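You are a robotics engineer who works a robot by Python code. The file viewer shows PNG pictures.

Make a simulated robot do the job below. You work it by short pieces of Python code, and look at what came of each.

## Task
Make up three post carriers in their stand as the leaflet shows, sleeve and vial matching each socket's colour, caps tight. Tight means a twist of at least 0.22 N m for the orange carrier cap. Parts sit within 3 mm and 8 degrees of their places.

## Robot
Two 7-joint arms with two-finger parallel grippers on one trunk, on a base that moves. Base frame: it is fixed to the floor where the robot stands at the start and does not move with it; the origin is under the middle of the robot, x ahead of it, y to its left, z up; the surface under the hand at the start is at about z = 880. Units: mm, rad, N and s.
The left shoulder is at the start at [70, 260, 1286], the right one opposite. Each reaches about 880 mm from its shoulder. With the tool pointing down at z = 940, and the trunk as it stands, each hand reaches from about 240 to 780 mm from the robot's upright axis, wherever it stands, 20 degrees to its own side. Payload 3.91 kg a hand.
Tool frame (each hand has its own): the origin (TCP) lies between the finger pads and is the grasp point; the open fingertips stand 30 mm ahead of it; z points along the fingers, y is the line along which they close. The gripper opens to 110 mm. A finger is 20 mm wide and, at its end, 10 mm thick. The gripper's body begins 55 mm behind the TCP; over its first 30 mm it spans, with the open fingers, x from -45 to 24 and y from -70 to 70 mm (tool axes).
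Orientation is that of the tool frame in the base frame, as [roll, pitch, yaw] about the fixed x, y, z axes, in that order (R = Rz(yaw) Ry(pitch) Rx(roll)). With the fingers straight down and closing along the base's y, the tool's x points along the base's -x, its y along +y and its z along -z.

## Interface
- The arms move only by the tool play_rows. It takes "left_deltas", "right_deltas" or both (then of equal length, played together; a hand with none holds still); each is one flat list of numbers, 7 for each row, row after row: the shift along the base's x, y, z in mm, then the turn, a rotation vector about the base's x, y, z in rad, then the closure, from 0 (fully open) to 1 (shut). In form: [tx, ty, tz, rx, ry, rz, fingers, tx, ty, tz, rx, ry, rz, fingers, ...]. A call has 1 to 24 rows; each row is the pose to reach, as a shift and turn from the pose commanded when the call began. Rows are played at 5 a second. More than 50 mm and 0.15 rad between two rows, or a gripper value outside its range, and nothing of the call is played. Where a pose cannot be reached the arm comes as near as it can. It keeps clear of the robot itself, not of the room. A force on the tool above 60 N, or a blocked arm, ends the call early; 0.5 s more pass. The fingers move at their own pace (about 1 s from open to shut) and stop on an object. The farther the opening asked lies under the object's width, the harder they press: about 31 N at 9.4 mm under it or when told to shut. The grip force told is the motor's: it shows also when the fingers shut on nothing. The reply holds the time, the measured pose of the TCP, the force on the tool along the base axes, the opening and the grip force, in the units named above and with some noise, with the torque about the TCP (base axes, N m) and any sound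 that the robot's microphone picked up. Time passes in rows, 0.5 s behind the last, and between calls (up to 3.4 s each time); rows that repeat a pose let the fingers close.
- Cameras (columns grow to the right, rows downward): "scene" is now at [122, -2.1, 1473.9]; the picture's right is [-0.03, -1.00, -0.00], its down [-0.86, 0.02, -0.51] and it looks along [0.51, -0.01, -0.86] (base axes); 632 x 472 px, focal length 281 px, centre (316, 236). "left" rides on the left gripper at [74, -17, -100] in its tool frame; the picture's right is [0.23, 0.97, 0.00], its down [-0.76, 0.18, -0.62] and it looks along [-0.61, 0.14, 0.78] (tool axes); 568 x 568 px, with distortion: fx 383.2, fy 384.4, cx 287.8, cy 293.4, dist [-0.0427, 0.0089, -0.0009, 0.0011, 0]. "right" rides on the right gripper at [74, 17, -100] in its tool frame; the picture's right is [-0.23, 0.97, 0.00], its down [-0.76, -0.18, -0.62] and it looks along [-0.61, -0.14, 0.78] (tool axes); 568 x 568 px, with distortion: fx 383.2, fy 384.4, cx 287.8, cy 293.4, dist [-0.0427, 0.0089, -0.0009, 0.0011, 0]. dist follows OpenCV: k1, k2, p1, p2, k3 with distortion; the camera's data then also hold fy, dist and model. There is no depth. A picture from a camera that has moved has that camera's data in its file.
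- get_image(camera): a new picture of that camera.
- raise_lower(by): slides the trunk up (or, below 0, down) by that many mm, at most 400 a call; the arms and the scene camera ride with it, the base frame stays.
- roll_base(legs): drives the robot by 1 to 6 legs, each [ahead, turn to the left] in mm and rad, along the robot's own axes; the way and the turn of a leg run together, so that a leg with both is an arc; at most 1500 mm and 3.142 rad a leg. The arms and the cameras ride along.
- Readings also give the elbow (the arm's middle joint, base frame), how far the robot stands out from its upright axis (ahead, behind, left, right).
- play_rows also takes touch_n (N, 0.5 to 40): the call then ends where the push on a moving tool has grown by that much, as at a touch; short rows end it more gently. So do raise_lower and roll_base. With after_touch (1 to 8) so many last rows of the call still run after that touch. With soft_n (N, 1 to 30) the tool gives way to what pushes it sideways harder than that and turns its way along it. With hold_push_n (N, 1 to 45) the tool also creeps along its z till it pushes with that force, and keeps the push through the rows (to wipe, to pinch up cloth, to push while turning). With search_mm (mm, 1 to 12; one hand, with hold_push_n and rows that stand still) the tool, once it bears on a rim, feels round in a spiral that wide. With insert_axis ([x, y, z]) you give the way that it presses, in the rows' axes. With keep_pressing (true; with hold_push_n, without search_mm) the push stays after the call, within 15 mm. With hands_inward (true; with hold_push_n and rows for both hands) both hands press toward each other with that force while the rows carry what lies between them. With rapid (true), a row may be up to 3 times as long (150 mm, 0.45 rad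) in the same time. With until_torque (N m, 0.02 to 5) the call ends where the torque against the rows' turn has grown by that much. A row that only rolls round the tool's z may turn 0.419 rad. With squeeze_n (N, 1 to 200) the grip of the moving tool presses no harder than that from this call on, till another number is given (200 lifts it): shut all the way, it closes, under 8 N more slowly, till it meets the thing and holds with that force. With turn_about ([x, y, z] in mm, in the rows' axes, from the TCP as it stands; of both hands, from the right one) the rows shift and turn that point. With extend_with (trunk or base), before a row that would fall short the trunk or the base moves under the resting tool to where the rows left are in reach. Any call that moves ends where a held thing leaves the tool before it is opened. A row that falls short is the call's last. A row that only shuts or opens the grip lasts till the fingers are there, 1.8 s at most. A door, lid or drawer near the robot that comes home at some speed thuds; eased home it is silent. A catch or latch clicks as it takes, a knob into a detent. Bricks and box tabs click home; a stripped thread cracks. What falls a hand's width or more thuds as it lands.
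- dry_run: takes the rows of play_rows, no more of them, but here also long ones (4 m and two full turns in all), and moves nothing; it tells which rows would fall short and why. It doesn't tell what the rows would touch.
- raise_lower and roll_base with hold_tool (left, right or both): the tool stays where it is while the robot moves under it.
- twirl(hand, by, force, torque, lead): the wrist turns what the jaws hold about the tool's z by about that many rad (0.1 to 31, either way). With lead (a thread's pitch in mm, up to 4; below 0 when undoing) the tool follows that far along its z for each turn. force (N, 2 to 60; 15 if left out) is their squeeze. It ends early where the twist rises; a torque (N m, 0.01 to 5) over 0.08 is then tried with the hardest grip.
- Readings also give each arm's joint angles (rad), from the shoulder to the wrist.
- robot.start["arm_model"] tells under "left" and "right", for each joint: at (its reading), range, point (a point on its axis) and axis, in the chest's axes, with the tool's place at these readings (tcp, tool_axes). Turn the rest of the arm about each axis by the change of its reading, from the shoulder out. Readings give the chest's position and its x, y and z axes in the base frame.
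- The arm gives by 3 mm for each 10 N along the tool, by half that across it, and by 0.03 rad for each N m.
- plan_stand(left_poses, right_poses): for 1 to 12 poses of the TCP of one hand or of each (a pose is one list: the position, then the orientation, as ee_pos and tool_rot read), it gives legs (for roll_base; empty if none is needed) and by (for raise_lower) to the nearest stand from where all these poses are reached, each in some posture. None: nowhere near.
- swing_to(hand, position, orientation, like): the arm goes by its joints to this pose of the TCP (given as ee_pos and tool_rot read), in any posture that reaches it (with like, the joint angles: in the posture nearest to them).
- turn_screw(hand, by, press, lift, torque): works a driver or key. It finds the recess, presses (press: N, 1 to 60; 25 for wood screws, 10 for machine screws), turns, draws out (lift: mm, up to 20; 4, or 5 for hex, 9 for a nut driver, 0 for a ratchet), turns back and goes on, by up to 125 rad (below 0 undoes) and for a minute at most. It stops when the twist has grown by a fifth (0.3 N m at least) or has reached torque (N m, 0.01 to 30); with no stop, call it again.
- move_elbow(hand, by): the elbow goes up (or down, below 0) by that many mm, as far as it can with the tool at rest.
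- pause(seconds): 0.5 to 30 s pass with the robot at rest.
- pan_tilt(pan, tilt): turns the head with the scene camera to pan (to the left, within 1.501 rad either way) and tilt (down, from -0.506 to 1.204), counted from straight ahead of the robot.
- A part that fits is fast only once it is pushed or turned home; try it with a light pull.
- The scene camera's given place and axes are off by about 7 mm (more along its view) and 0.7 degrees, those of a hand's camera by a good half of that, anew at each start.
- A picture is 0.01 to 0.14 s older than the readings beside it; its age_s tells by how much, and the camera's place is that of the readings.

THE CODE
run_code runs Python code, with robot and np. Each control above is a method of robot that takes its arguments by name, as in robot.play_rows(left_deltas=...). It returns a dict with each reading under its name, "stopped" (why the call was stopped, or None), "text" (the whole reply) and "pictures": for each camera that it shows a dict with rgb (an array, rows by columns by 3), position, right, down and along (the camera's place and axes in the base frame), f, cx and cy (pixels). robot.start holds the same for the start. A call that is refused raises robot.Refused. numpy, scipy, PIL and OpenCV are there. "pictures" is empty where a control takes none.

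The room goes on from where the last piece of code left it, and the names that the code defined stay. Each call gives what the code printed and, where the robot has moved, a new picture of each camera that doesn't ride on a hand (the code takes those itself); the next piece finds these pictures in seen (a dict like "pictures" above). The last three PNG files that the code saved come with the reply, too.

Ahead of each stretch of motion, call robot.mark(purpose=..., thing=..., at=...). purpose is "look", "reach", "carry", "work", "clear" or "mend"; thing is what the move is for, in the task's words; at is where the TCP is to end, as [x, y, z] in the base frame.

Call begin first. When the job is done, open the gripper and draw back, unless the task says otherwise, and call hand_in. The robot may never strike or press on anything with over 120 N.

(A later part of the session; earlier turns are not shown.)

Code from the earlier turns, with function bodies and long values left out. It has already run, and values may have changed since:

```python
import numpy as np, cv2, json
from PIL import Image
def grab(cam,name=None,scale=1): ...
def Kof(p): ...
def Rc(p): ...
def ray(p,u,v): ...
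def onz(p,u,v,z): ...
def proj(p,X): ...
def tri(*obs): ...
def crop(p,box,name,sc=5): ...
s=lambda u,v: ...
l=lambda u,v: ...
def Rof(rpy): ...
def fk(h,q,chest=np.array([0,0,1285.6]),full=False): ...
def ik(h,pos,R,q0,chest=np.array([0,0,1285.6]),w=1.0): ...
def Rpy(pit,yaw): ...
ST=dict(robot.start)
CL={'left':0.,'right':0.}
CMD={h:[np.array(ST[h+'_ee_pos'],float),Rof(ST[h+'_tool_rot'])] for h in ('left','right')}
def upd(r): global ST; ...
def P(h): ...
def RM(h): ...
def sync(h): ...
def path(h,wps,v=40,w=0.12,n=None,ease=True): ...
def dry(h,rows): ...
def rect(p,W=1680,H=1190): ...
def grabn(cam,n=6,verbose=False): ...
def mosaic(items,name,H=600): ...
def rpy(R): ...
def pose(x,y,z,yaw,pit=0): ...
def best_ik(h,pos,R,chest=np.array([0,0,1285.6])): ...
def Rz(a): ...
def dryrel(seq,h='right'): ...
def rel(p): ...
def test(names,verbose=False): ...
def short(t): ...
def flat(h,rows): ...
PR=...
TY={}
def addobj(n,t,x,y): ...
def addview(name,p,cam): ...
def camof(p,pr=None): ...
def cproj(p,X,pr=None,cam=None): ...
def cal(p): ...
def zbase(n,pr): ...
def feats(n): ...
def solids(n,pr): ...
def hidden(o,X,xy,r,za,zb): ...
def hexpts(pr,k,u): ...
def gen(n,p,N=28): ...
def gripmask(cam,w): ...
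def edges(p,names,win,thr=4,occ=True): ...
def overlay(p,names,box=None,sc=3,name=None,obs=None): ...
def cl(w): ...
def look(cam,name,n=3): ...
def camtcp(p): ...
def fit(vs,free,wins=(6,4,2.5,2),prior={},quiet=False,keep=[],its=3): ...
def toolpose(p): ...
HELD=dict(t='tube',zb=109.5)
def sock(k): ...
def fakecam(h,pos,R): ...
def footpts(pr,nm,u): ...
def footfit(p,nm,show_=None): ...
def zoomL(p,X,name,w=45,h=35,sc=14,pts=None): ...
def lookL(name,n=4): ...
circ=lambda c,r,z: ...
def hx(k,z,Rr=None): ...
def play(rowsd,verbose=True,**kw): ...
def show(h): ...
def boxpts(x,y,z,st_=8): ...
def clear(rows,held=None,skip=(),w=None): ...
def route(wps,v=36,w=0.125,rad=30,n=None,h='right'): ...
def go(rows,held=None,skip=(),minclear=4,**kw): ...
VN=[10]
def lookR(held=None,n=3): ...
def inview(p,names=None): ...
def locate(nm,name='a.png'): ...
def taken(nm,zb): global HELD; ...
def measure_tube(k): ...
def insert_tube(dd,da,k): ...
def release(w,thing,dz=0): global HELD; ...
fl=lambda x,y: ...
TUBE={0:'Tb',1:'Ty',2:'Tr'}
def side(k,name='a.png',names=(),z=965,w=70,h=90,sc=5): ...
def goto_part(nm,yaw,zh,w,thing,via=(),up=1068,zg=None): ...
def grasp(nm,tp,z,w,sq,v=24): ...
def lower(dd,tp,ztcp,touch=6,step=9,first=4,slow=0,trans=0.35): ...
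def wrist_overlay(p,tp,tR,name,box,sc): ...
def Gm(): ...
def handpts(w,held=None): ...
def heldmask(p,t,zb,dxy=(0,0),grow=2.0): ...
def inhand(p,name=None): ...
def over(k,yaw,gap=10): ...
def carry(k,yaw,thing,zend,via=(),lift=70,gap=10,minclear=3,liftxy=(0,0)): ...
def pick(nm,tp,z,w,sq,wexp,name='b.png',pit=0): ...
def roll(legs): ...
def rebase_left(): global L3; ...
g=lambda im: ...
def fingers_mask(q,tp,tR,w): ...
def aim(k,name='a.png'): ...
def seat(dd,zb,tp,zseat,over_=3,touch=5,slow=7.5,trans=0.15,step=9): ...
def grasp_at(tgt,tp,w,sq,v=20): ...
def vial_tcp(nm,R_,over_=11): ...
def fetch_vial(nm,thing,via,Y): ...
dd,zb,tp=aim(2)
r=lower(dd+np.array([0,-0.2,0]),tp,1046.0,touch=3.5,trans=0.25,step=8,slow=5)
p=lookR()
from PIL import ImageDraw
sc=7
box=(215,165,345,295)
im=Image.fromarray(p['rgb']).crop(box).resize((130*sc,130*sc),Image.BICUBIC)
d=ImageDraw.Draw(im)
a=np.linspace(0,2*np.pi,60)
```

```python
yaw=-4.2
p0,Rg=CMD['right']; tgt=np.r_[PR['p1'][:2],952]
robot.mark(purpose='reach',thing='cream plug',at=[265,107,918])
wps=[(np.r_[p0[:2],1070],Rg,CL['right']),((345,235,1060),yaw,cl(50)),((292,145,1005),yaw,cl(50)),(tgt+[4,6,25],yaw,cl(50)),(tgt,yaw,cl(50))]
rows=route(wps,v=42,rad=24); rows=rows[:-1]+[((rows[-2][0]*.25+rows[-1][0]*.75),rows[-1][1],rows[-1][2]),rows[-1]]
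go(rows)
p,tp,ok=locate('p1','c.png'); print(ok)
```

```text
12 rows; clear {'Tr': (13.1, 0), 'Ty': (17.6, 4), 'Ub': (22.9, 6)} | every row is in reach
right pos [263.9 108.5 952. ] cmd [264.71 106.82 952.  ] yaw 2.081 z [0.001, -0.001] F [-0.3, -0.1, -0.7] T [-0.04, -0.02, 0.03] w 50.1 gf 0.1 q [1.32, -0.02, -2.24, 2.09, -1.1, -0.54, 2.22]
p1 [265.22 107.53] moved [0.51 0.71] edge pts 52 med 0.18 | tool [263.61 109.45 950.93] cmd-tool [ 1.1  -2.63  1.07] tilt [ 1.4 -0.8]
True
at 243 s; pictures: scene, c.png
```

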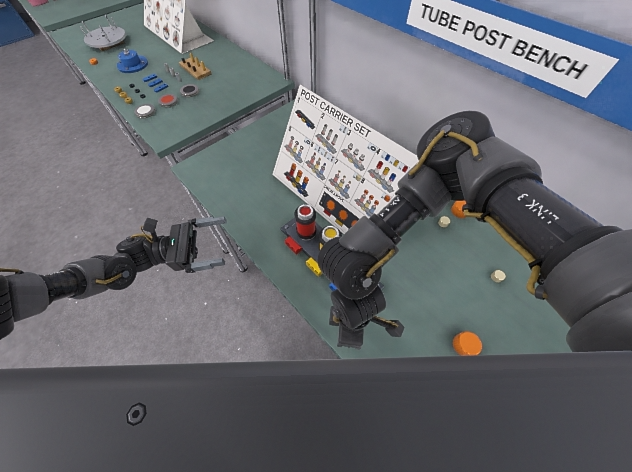

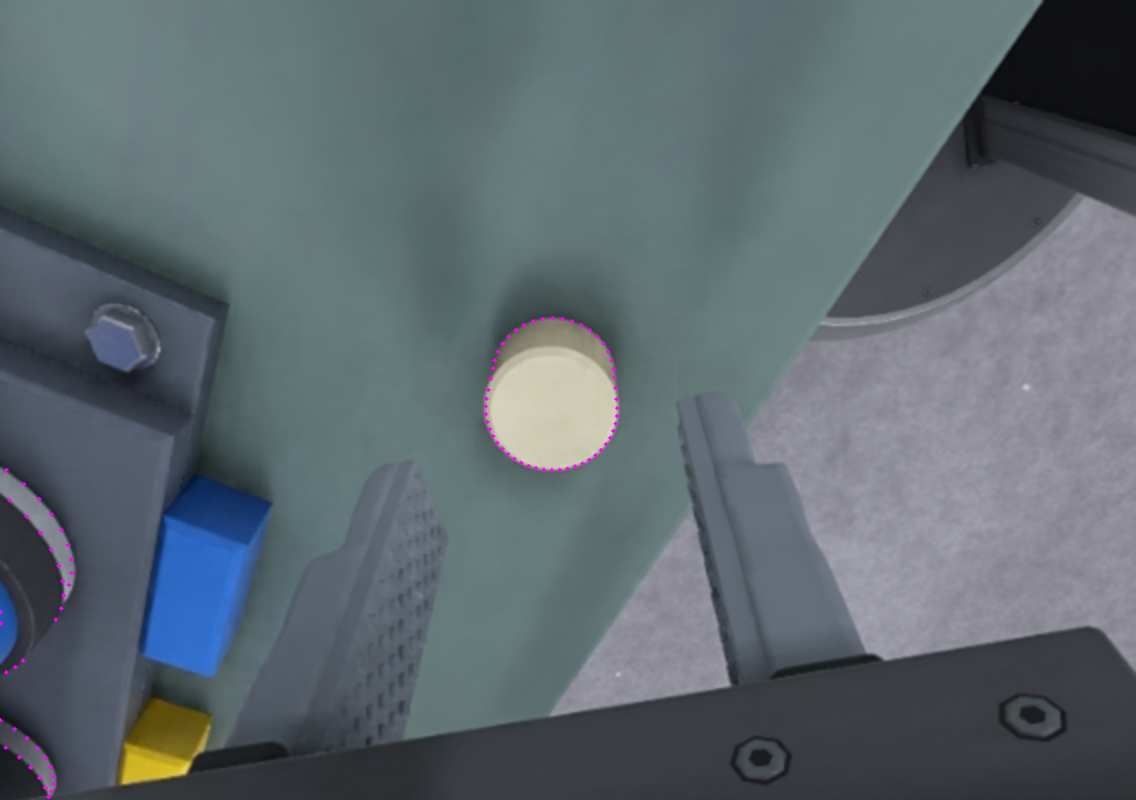

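```python
h=pick('p1',tp,917.4,46,10,29,'b.png'); print(h,HELD)
```

```text
clear {'table': (7.9, 2), 'p1': (8.3, 2)}
right pos [266.8 106.7 917.6] cmd [265.49 106.88 917.94] yaw 2.082 z [-0.004, -0.001] F [-0.1, -1.1, -0.3] T [-0.03, 0.02, 0.04] w 28.8 gf 7.9 q [1.22, 0.04, -2.22, 2.0, -1.1, -0.58, 2.09]
in hand [ 0.09  0.41 37.44] pts 28 med 0.1
[ 0.09  0.41 37.44] {'t': 'plug', 'zb': np.float64(37.43515094327517), 'nm': 'p1', 'pit': 0, 'dxy': array([0.09, 0.41])}
at 246 s; pictures: scene, b.png
```

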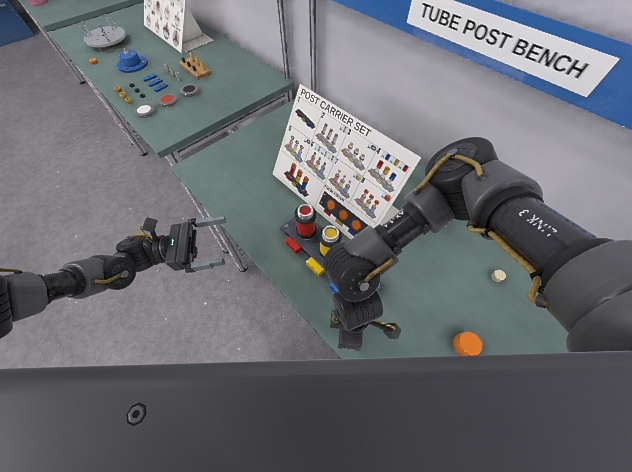

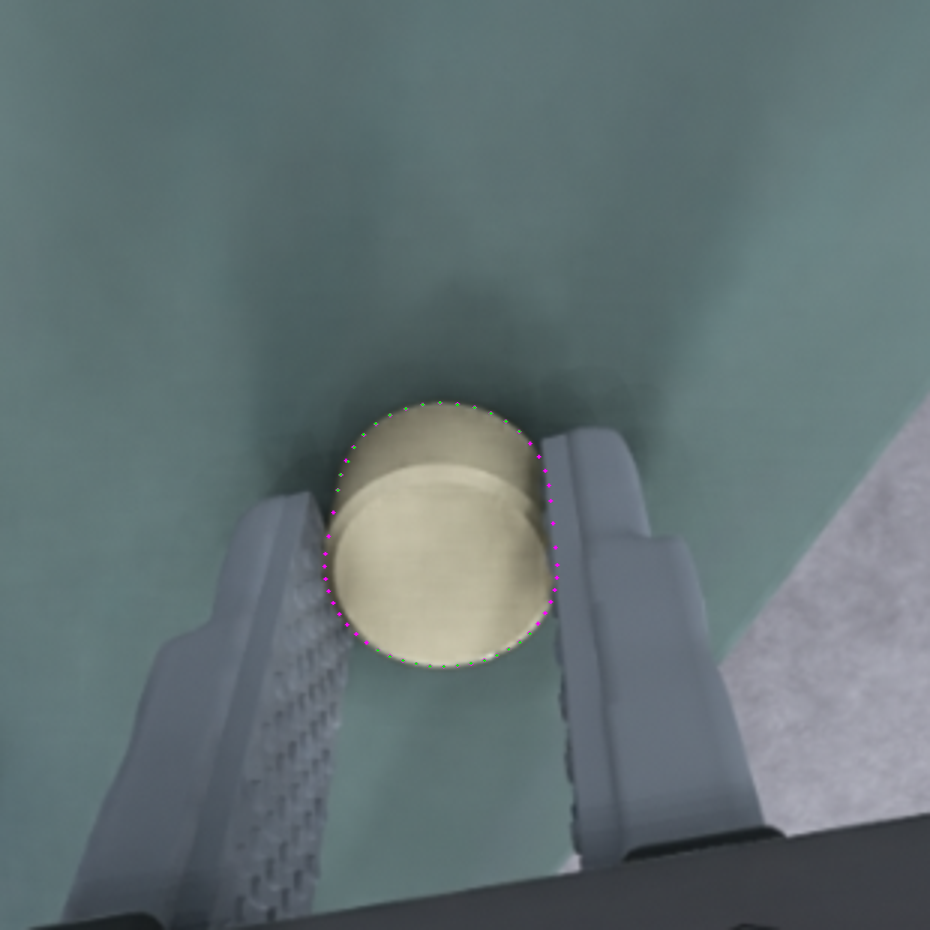

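```python
carry(2,-4.4,'cream plug',1045,via=[((292,150,1010),-4.25),((350,255,1078),-4.35)],lift=45,gap=10)
dd,zb,tp=aim(2)
```

```text
12 rows; clear {'Tr': (9.9, 11), 'table': (11.6, 0), 'Ur': (23.1, 11)} | every row is in reach
right pos [ 433.8  360.4 1060.7] cmd [ 434.13  361.25 1060.54] yaw 1.881 z [-0.002, -0.0] F [-0.2, 0.2, 0.6] T [0.02, 0.01, -0.02] w 28.8 gf 7.9 q [1.57, -0.17, -2.03, 1.07, -1.16, 0.21, 1.64]
in hand [ 0.42  0.43 37.02] pts 28 med 0.1
tube [433.69 360.86 890.3 ] | part [ 432.96  360.87 1023.67] (hand camera alone [ 433.06  360.91 1023.64] ) | shift [ 0.74 -0.02] cmd-tool [ 0.92 -0.19 -0.08] tilt [0.7 0.1]
at 249 s; pictures: scene, a.png
```

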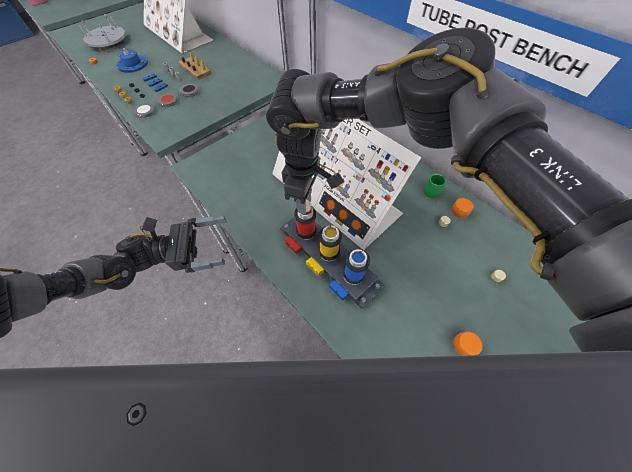

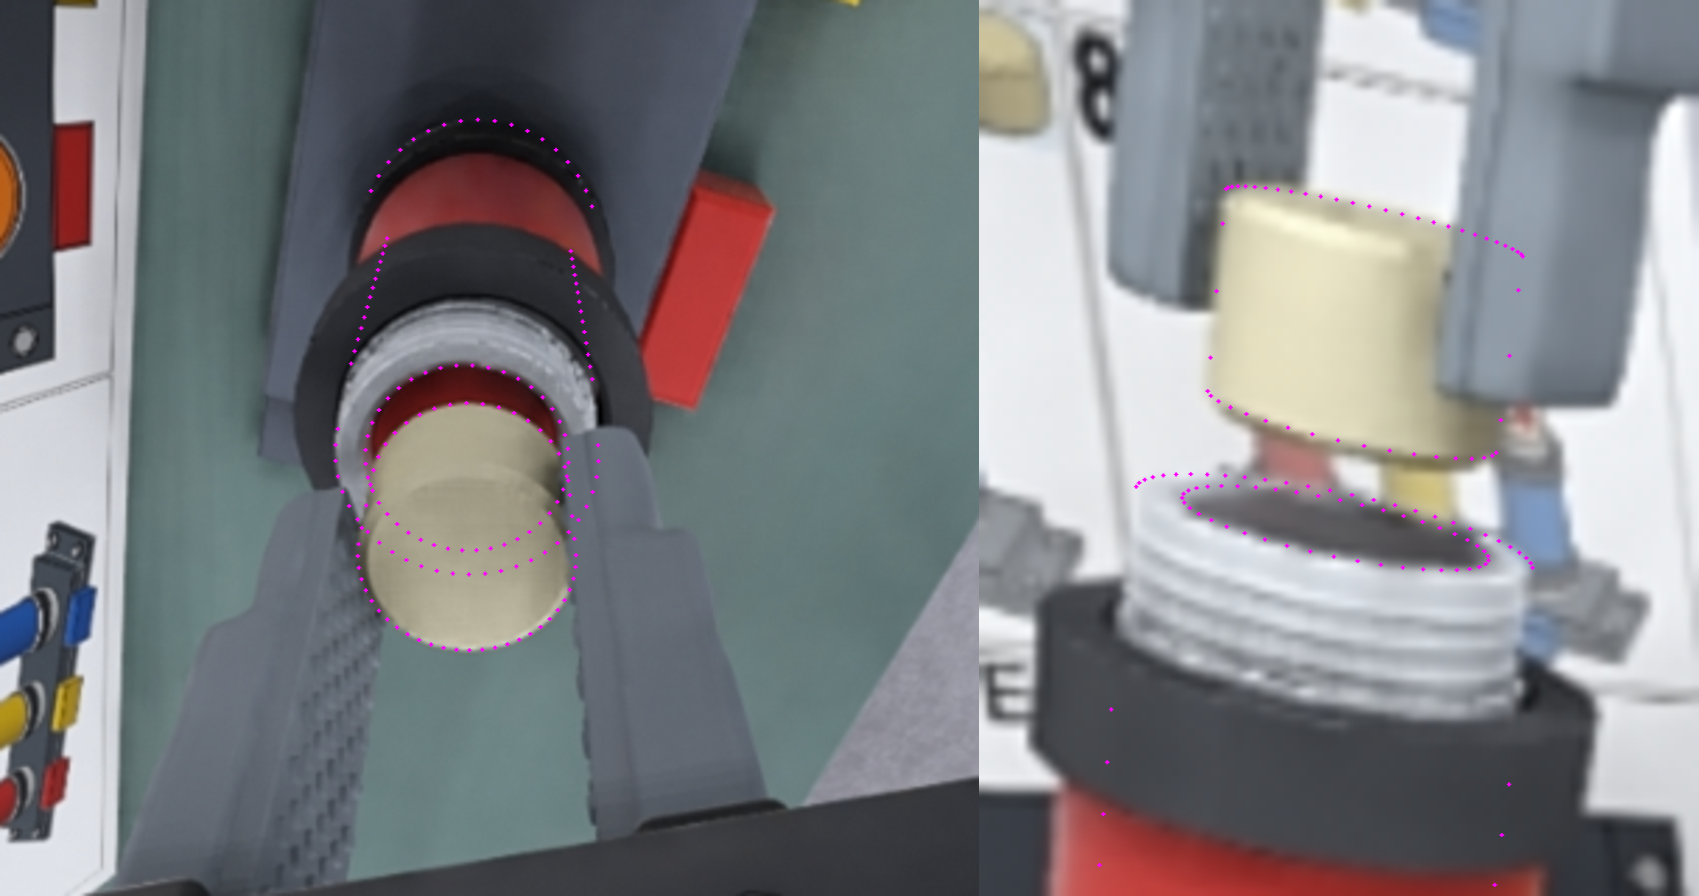

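```python
r=lower(dd,tp,1042.5,touch=3,trans=0.3,step=5,slow=5)
side(2,'b.png',z=1015,w=45,h=50,sc=9)
p=lookR(); print(inhand(p,'c.png'))
```

```text
>> stopped in row 5 (right hand): the force on the tool changed by as much as was asked; the commanded pose now lies on the row's line, as far along as the tool got
right pos [ 434.5  361.  1047.8] cmd [ 433.95  361.42 1047.73] yaw 1.881 z [-0.002, -0.0] F [0.1, -0.2, 0.5] T [-0.02, -0.01, -0.01] w 28.8 gf 8.9 q [1.55, -0.18, -2.07, 1.06, -1.12, 0.22, 1.64]
in hand [ 0.15  0.39 37.36] pts 28 med 0.17
[ 0.15  0.39 37.36]
at 250 s; pictures: scene, b.png, c.png
```

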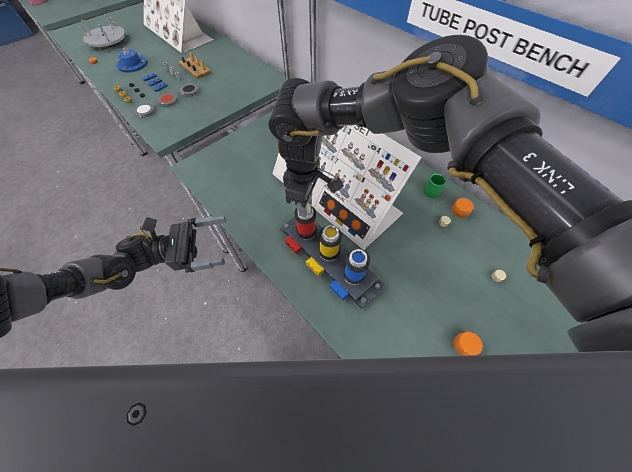

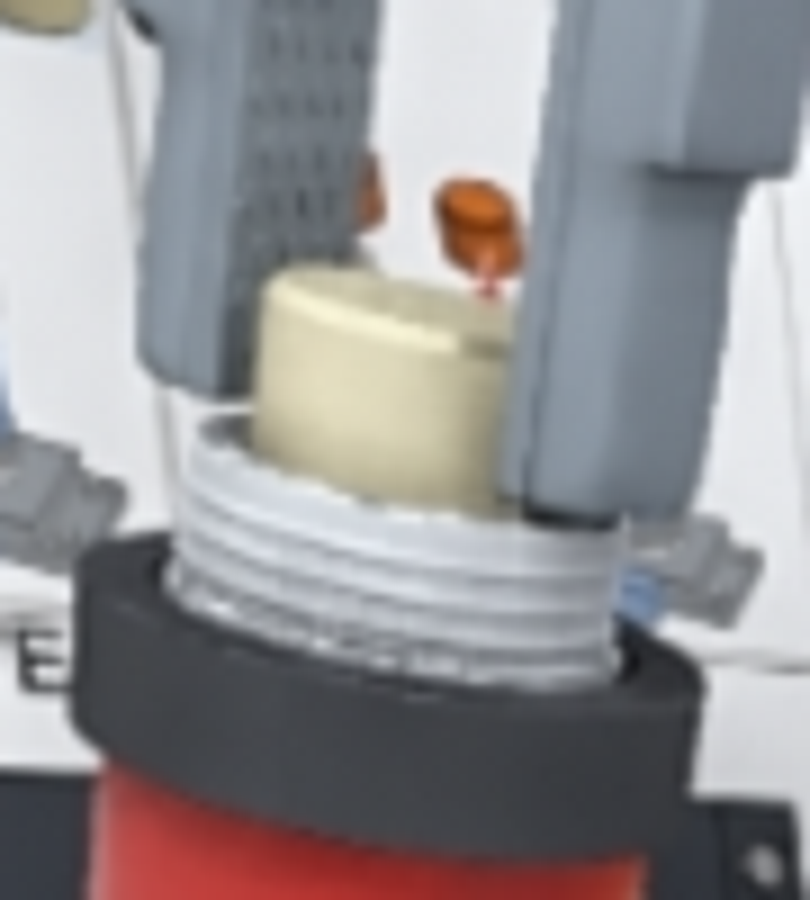

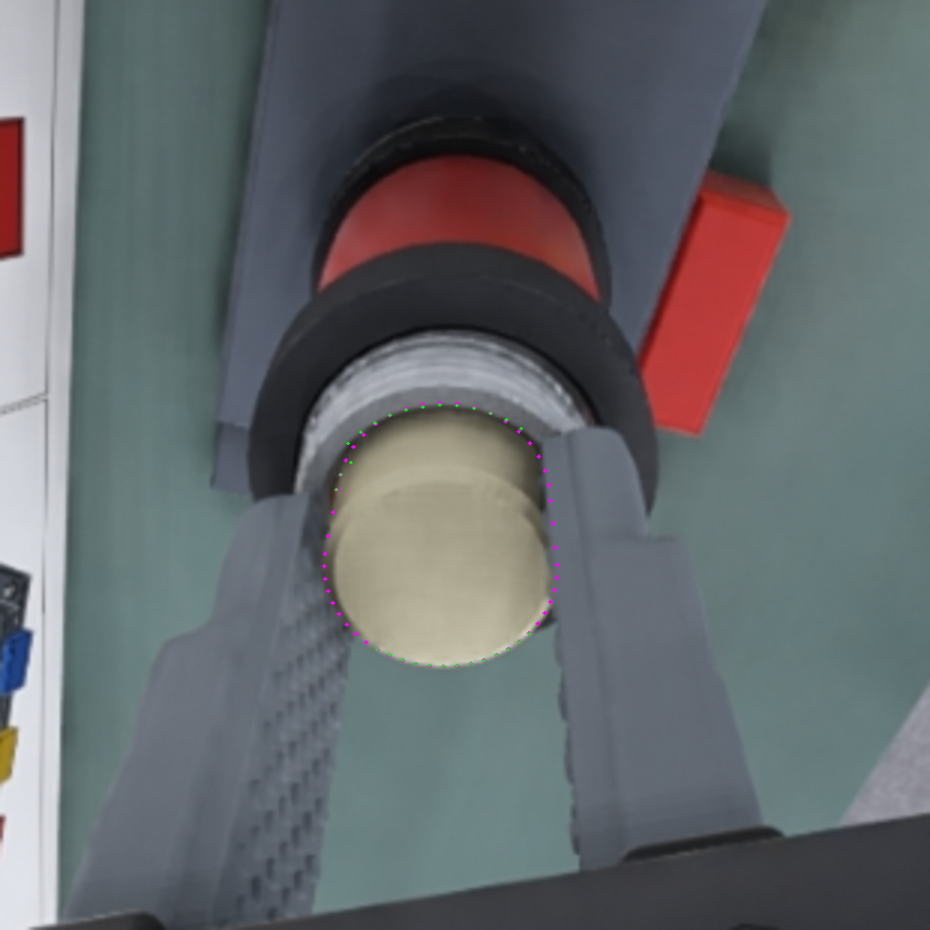

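```python
release(46,'cream plug',dz=-1.5)
def plugcheck(k,nm,name='c.png'):
    T=TUBE[k]; p=lookR(); oth=[n for n in inview(p) if n!=nm and n!=T]
    TY[nm]='plug'; PR[nm]=np.r_[PR[T][:2],1008.]
    fit([(p,oth)],['v_'+p['name']],wins=(7,4,2.5),quiet=True)
    VN[0]+=1; q=lookL('L%d'%VN[0],6); tp,tR=toolpose(p); q['mask']=fingers_mask(q,tp,tR,ST['right_width'])
    Ln=[n for n in TY if len(PR[n])==3 and n!=nm]
    fit([(q,Ln)],['v_'+q['name']],wins=(3,2),quiet=True)
    fit([(p,[nm]),(q,[nm])],[nm],wins=(5,3,2),prior={nm:2.},quiet=True)
    print(nm,PR[nm],'tube',PR[T])
    im1=overlay(p,[nm],(110,50,460,370),2.8)
    u=cproj(q,np.r_[PR[nm][:2],1015])[0].astype(int); im2=overlay(q,[nm],(u[0]-45,u[1]-56,u[0]+45,u[1]+56),8)
    Image.fromarray(np.hstack([im1[:896],im2[:896]])).save(name)
plugcheck(2,'Pr')
```

```text
Pr [ 433.85  360.42 1008.95] tube [433.69 360.86 890.3 ]
at 251 s; pictures: scene, c.png
```

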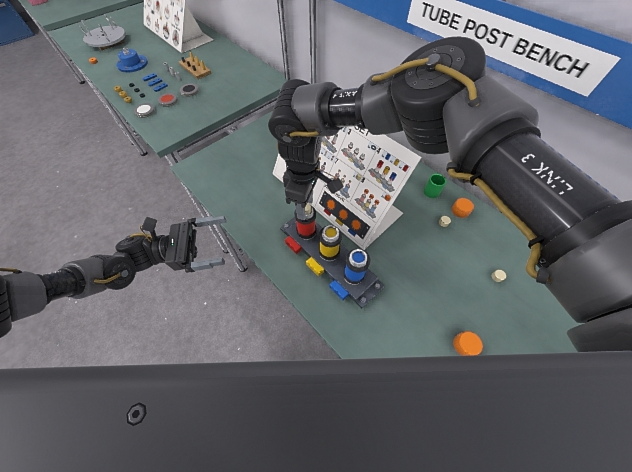

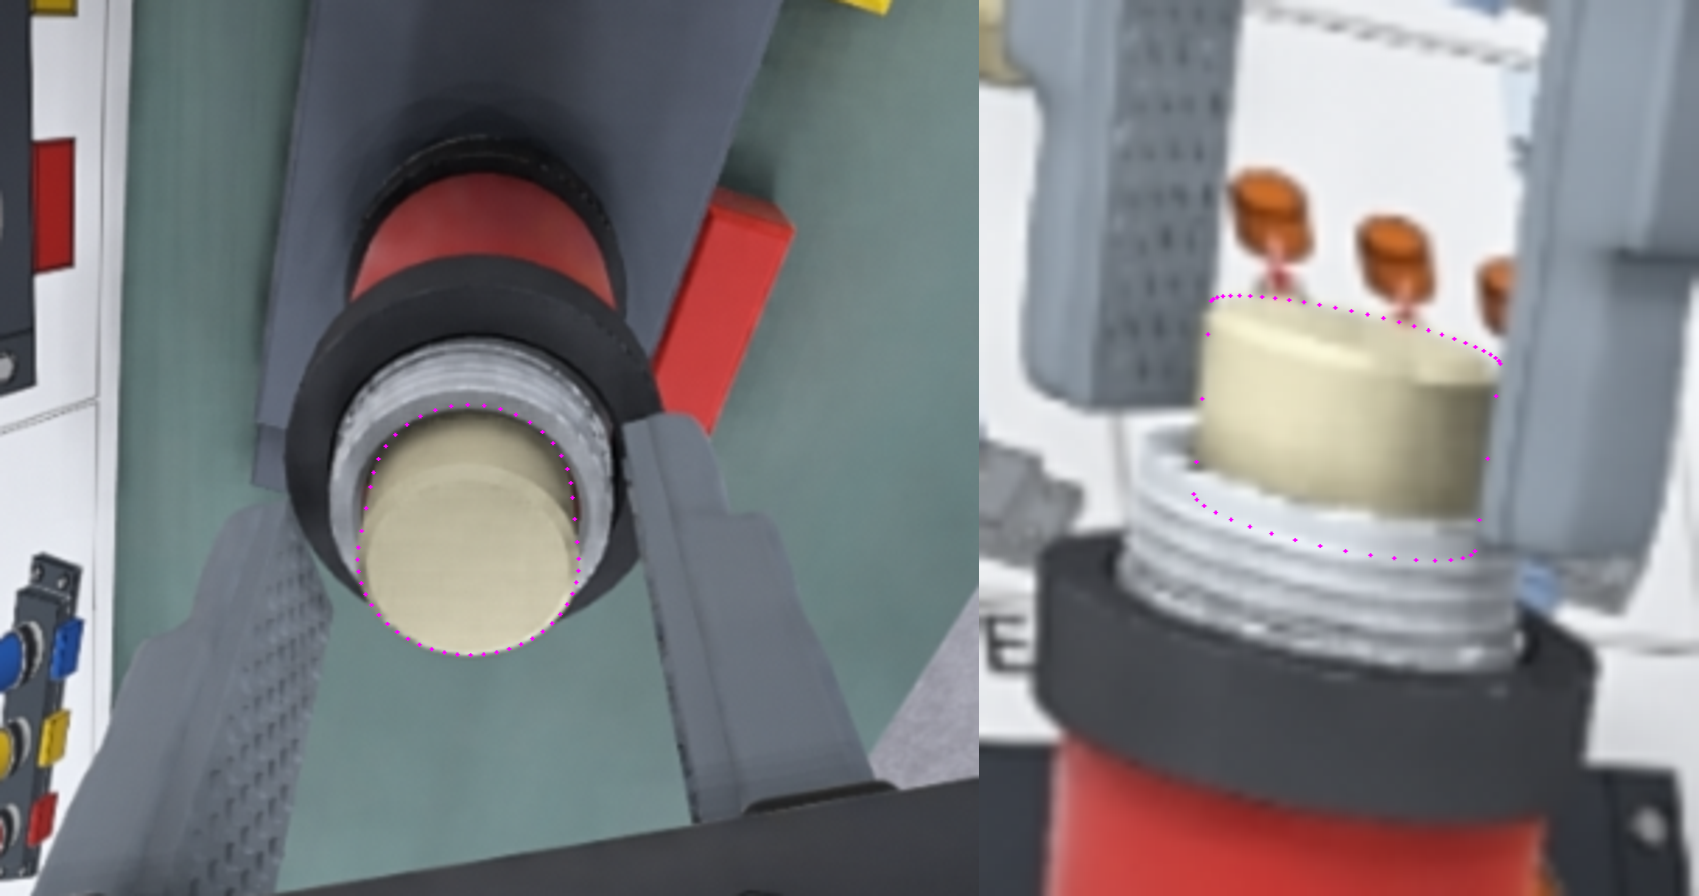

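```python
for yaw in (-4.4,-4.7,-4.1):
    p0,Rg=CMD['right']; tgt=np.r_[PR['p2'][:2],952]
    wps=[(np.r_[p0[:2],1078],Rg,CL['right']),((425,200,1080),-4.4,cl(50)),((510,95,1065),yaw,cl(50)),(tgt+[-14,0,42],yaw,cl(50)),(tgt,yaw,cl(50)),(tgt-[0,0,35],yaw,cl(50))]
    rows=route(wps,v=42,rad=24); print(yaw,len(rows),clear(rows),dry('right',rows))
```

```text
-4.4 17 {'table': (7.0, 16), 'Pr': (8.2, 0), 'p2': (10.4, 16), 'Tr': (13.9, 0), 'c3': (14.9, 16)} every row is in reach
-4.7 17 {'table': (7.0, 16), 'Pr': (8.2, 0), 'c3': (8.9, 16), 'p2': (10.4, 16), 'Tr': (13.9, 0)} every row is in reach
-4.1 17 {'table': (7.0, 16), 'Pr': (8.2, 0), 'p2': (10.4, 16), 'Tr': (13.9, 0)} every row is in reach
at 251 s; pictures: scene
```

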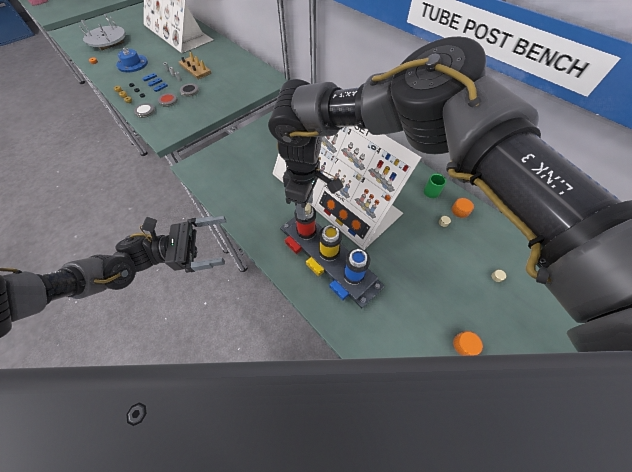

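```python
goto_part('p2',-4.25,952,50,'cream plug',via=[((425,200,1080),-4.35),((510,95,1065),-4.3)],up=1080,zg=918)
p,tp,ok=locate('p2','c.png'); print(ok)
```

```text
17 rows; clear {'Pr': (8.2, 0), 'Tr': (14.0, 0)} | every row is in reach
right pos [722.4  46.  950.2] cmd [722.4   47.02 952.  ] yaw 2.032 z [-0.0, 0.002] F [-0.6, -0.7, -0.7] T [0.01, 0.03, 0.01] w 49.9 gf 0.0 q [1.41, 0.55, -2.22, 0.99, -0.86, 0.26, 0.78]
p2 [722.47  46.58] moved [ 0.07 -0.45] edge pts 51 med 0.16 | tool [722.4   45.45 949.51] cmd-tool [-0.    1.57  2.49] tilt [-3.1  2.5]
True
at 255 s; pictures: scene, c.png
```

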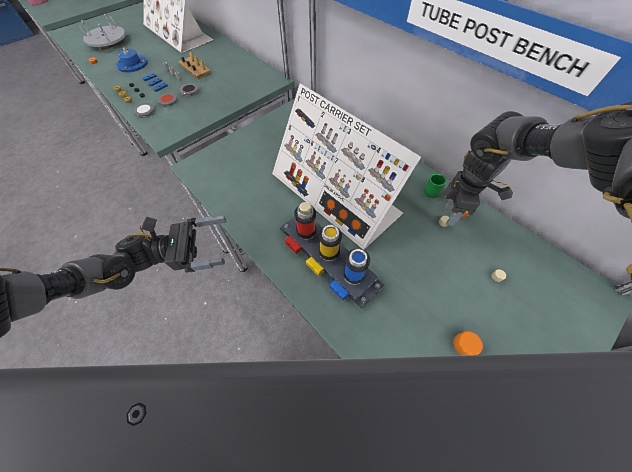

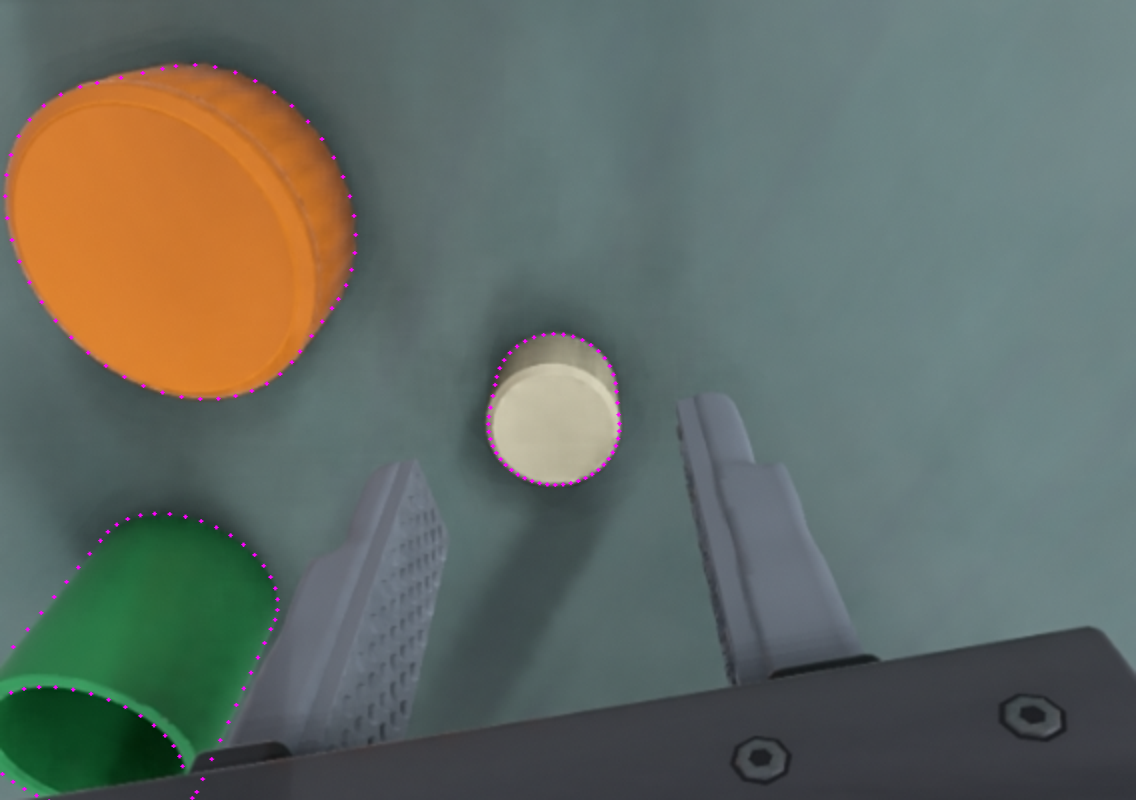

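```python
h=pick('p2',tp,917.2,46,10,29,'b.png'); assert np.linalg.norm(h[:2])<3
carry(1,-4.4,'cream plug',1046,via=[((600,60,1040),-4.3),((450,140,1085),-4.35)],lift=50,gap=10)
dd,zb,tp=aim(1)
```

```text
clear {'p2': (8.2, 2), 'table': (8.4, 2), 'c3': (20.6, 2)}
right pos [723.   44.8 916.5] cmd [722.46  46.97 918.45] yaw 2.037 z [-0.006, 0.002] F [0.6, -0.9, 0.2] T [-0.02, 0.02, 0.02] w 28.7 gf 8.7 q [1.33, 0.5, -2.23, 0.86, -0.82, 0.3, 0.75]
in hand [-1.4   0.47 36.23] pts 27 med 0.2
15 rows; clear {'Ty': (9.9, 14), 'table': (12.9, 0), 'Uy': (23.1, 14)} | every row is in reach
right pos [ 418.2  266.  1055.5] cmd [ 417.7   266.31 1059.33] yaw 1.886 z [-0.0, -0.004] F [-0.2, -0.3, -0.1] T [-0.03, 0.03, -0.01] w 28.7 gf 8.7 q [1.55, 0.09, -1.92, 1.58, -1.22, -0.03, 1.84]
in hand [-1.01  0.4  35.67] pts 28 med 0.09
tube [416.81 267.08 890.3 ] | part [ 417.06  265.72 1019.82] (hand camera alone [ 417.16  265.99 1019.26] ) | shift [-0.25  1.35] cmd-tool [-0.13  1.16  4.14] tilt [-2.4 -3.3]
at 261 s; pictures: scene, b.png, a.png
```

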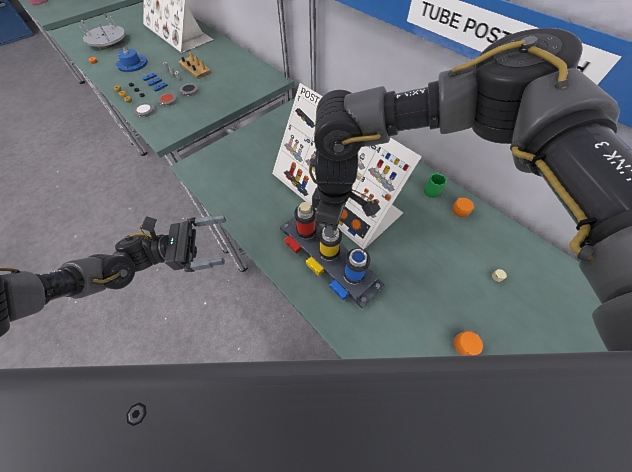

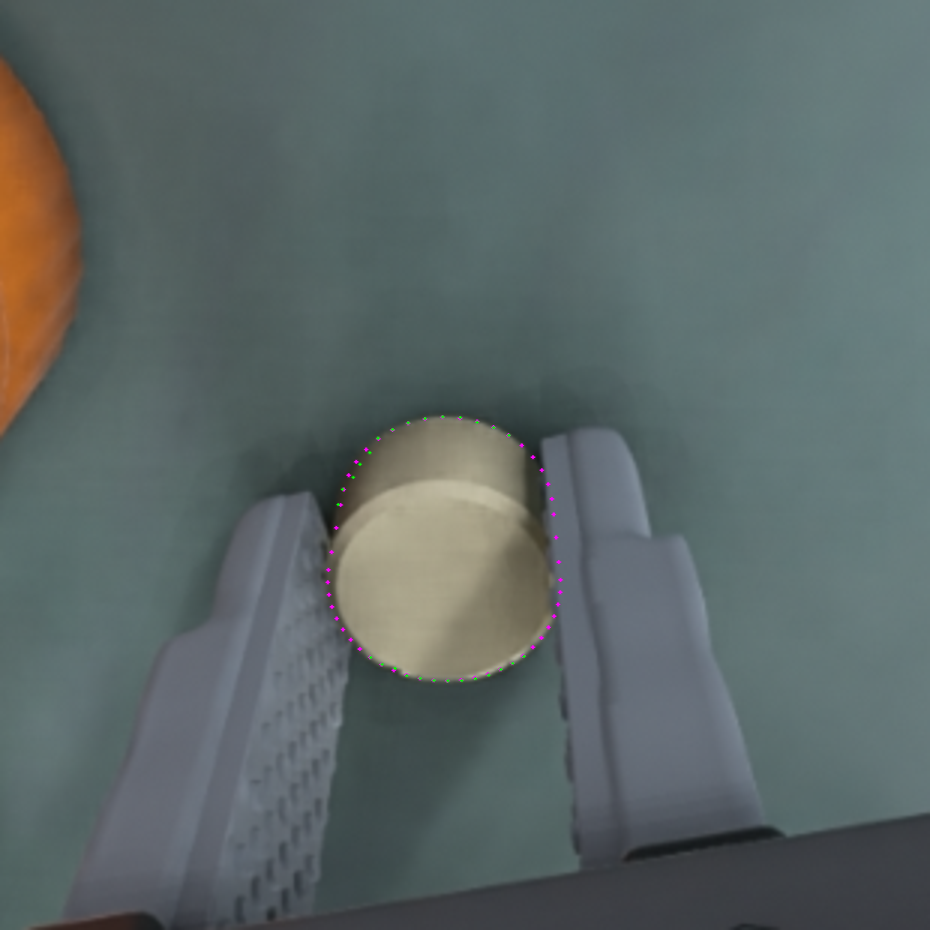

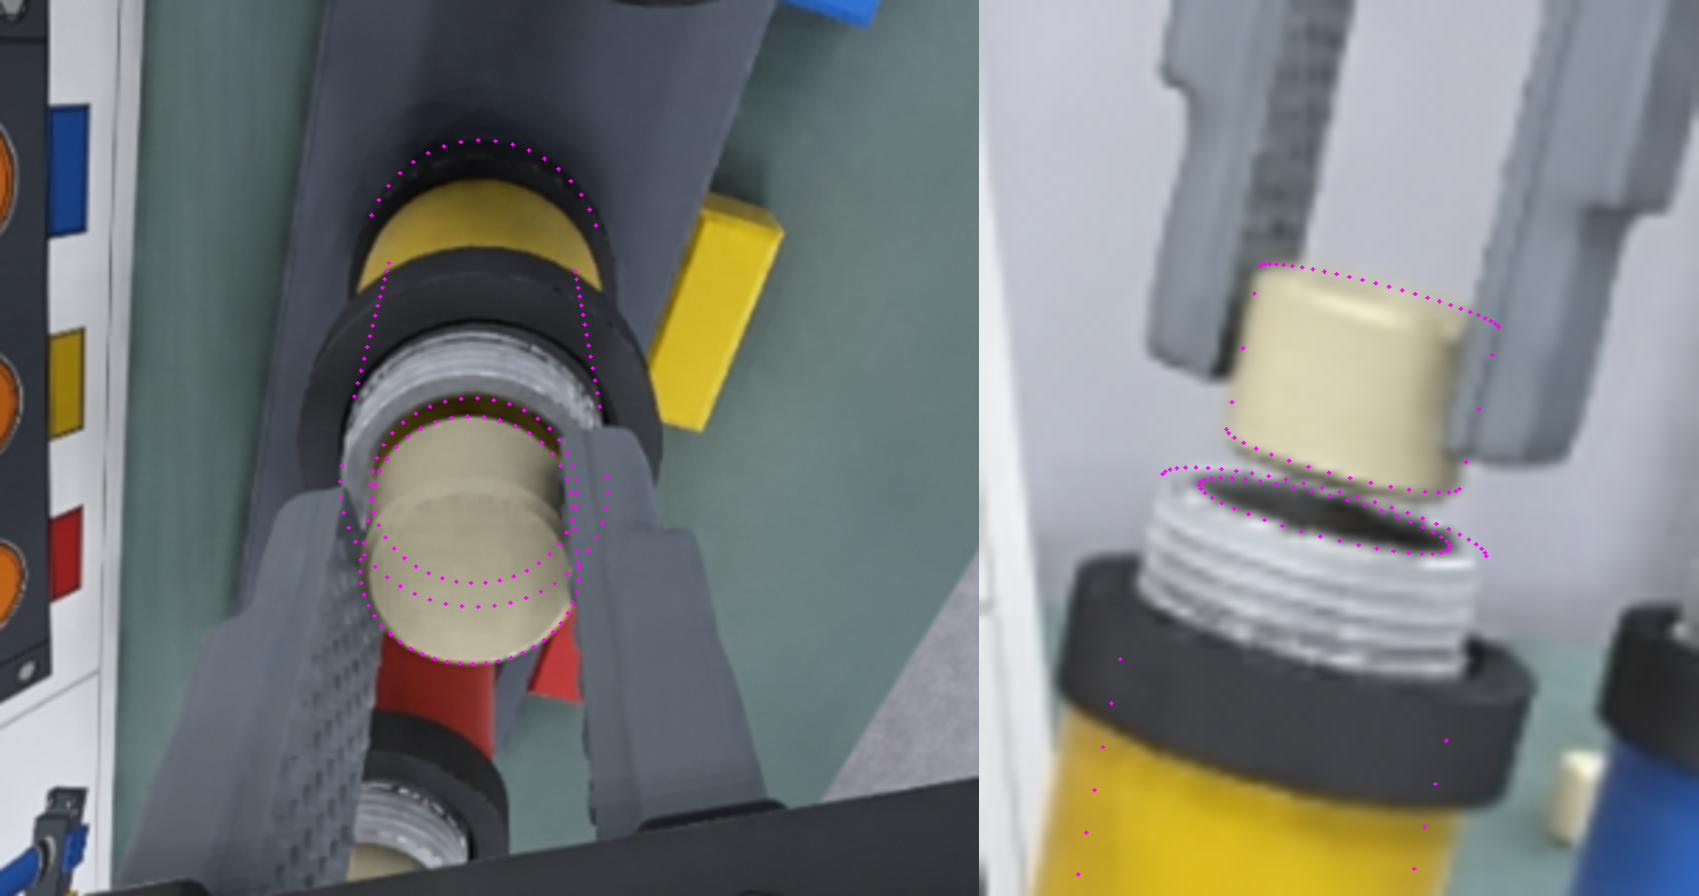

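```python
r=lower(dd,tp,1044.5,touch=3,trans=0.3,step=4,first=2.5,slow=2.5)
assert P('right')[2]-HELD['zb']<1011.5
release(46,'cream plug',dz=-0.5 if r['stopped'] else 0)
plugcheck(1,'Py')
```

```text
right pos [ 419.6  267.1 1044.8] cmd [ 417.58  266.5  1044.5 ] yaw 1.886 z [-0.0, -0.004] F [0.1, -0.7, -0.6] T [0.0, -0.04, 0.01] w 28.7 gf 8.7 q [1.53, 0.08, -1.93, 1.57, -1.21, -0.04, 1.83]
Py [ 417.29  268.54 1007.6 ] tube [416.81 267.08 890.3 ]
at 263 s; pictures: scene, c.png
```

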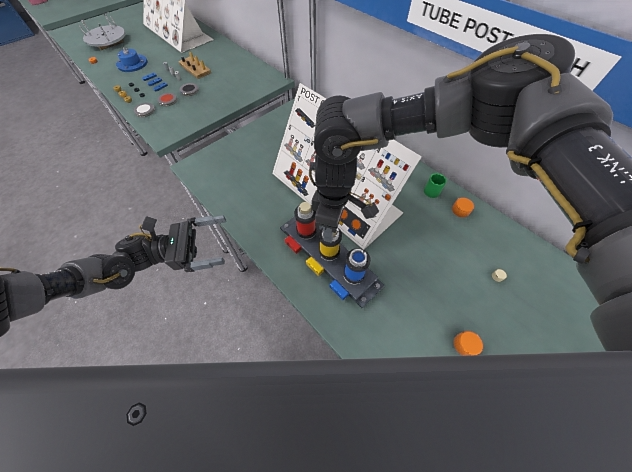

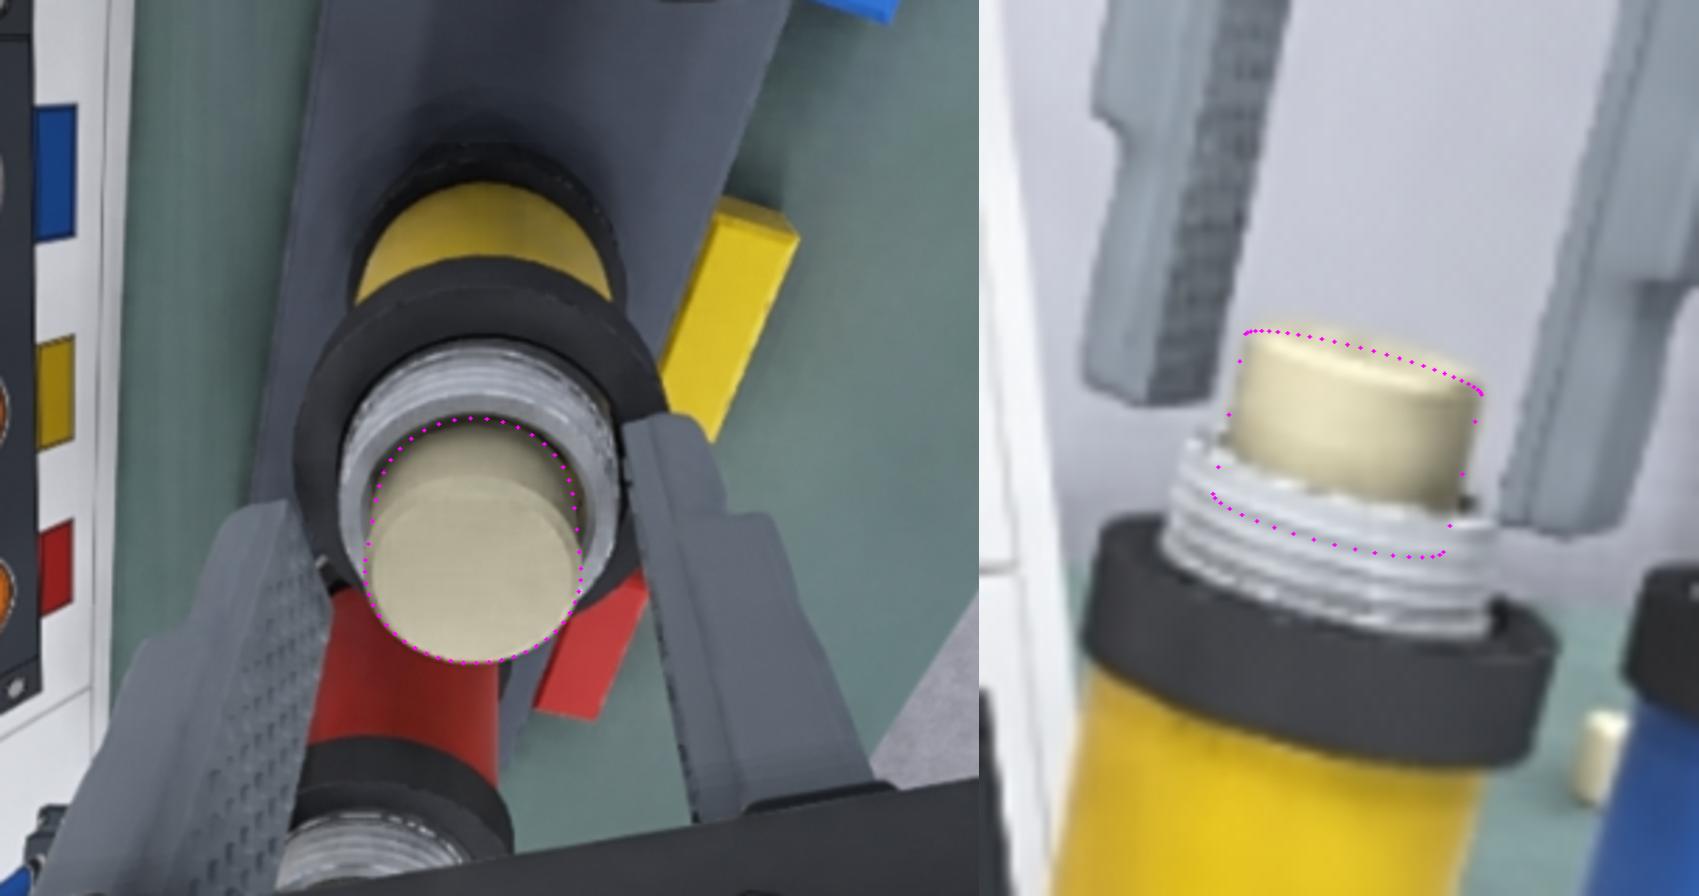

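```python
PR['Py'][2]=1008.8
goto_part('p3',-4.4,952,50,'cream plug',via=[((450,140,1078),-4.4)],up=1080,zg=918)
p,tp,ok=locate('p3','c.png'); assert ok
h=pick('p3',tp,917.6,46,10,29,'b.png'); assert np.linalg.norm(h[:2])<3
carry(0,-4.4,'cream plug',1046,via=[((470,80,1075),-4.4)],lift=50,gap=11)
dd,zb,tp=aim(0)
```

```text
16 rows; clear {'Py': (8.2, 0), 'Ty': (12.3, 0)} | every row is in reach
right pos [ 641.6 -146.1  952.5] cmd [ 639.66 -146.33  952.  ] yaw 1.886 z [-0.0, 0.003] F [0.0, 0.0, 0.3] T [0.0, 0.01, 0.02] w 49.7 gf 0.0 q [1.41, 1.11, -2.16, 1.62, -0.84, -0.1, 0.84]
p3 [ 640.12 -145.67] moved [0.46 0.67] edge pts 52 med 0.17 | tool [ 641.65 -146.45  950.81] cmd-tool [-1.98  0.11  1.19] tilt [-0.7  1.1]
clear {'p3': (8.0, 2), 'table': (8.2, 2)}
right pos [ 640.9 -144.3  918.3] cmd [ 639.63 -145.64  918.19] yaw 1.884 z [-0.007, 0.001] F [-0.3, 0.5, -0.7] T [0.0, -0.04, 0.0] w 28.5 gf 8.5 q [1.32, 1.06, -2.15, 1.53, -0.77, -0.09, 0.82]
in hand [ 1.19  0.5  37.63] pts 28 med 0.08
14 rows; clear {'Tb': (10.9, 13), 'table': (11.6, 0), 'Ub': (24.1, 13)} | every row is in reach
right pos [ 398.3  176.1 1061.5] cmd [ 399.27  175.2  1061.73] yaw 1.884 z [-0.007, -0.001] F [0.3, -0.8, -0.3] T [-0.02, -0.01, 0.02] w 28.5 gf 8.3 q [1.58, 0.25, -1.97, 1.98, -1.2, -0.15, 2.05]
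in hand [ 1.54  0.43 37.04] pts 28 med 0.09
tube [399.05 173.83 890.3 ] | part [ 398.63  174.53 1024.68] (hand camera alone [ 398.52  174.54 1024.3 ] ) | shift [ 0.41 -0.7 ] cmd-tool [ 0.64 -0.97  0.07] tilt [-2.3 -0. ]
at 272 s; pictures: scene, c.png, b.png, a.png
```

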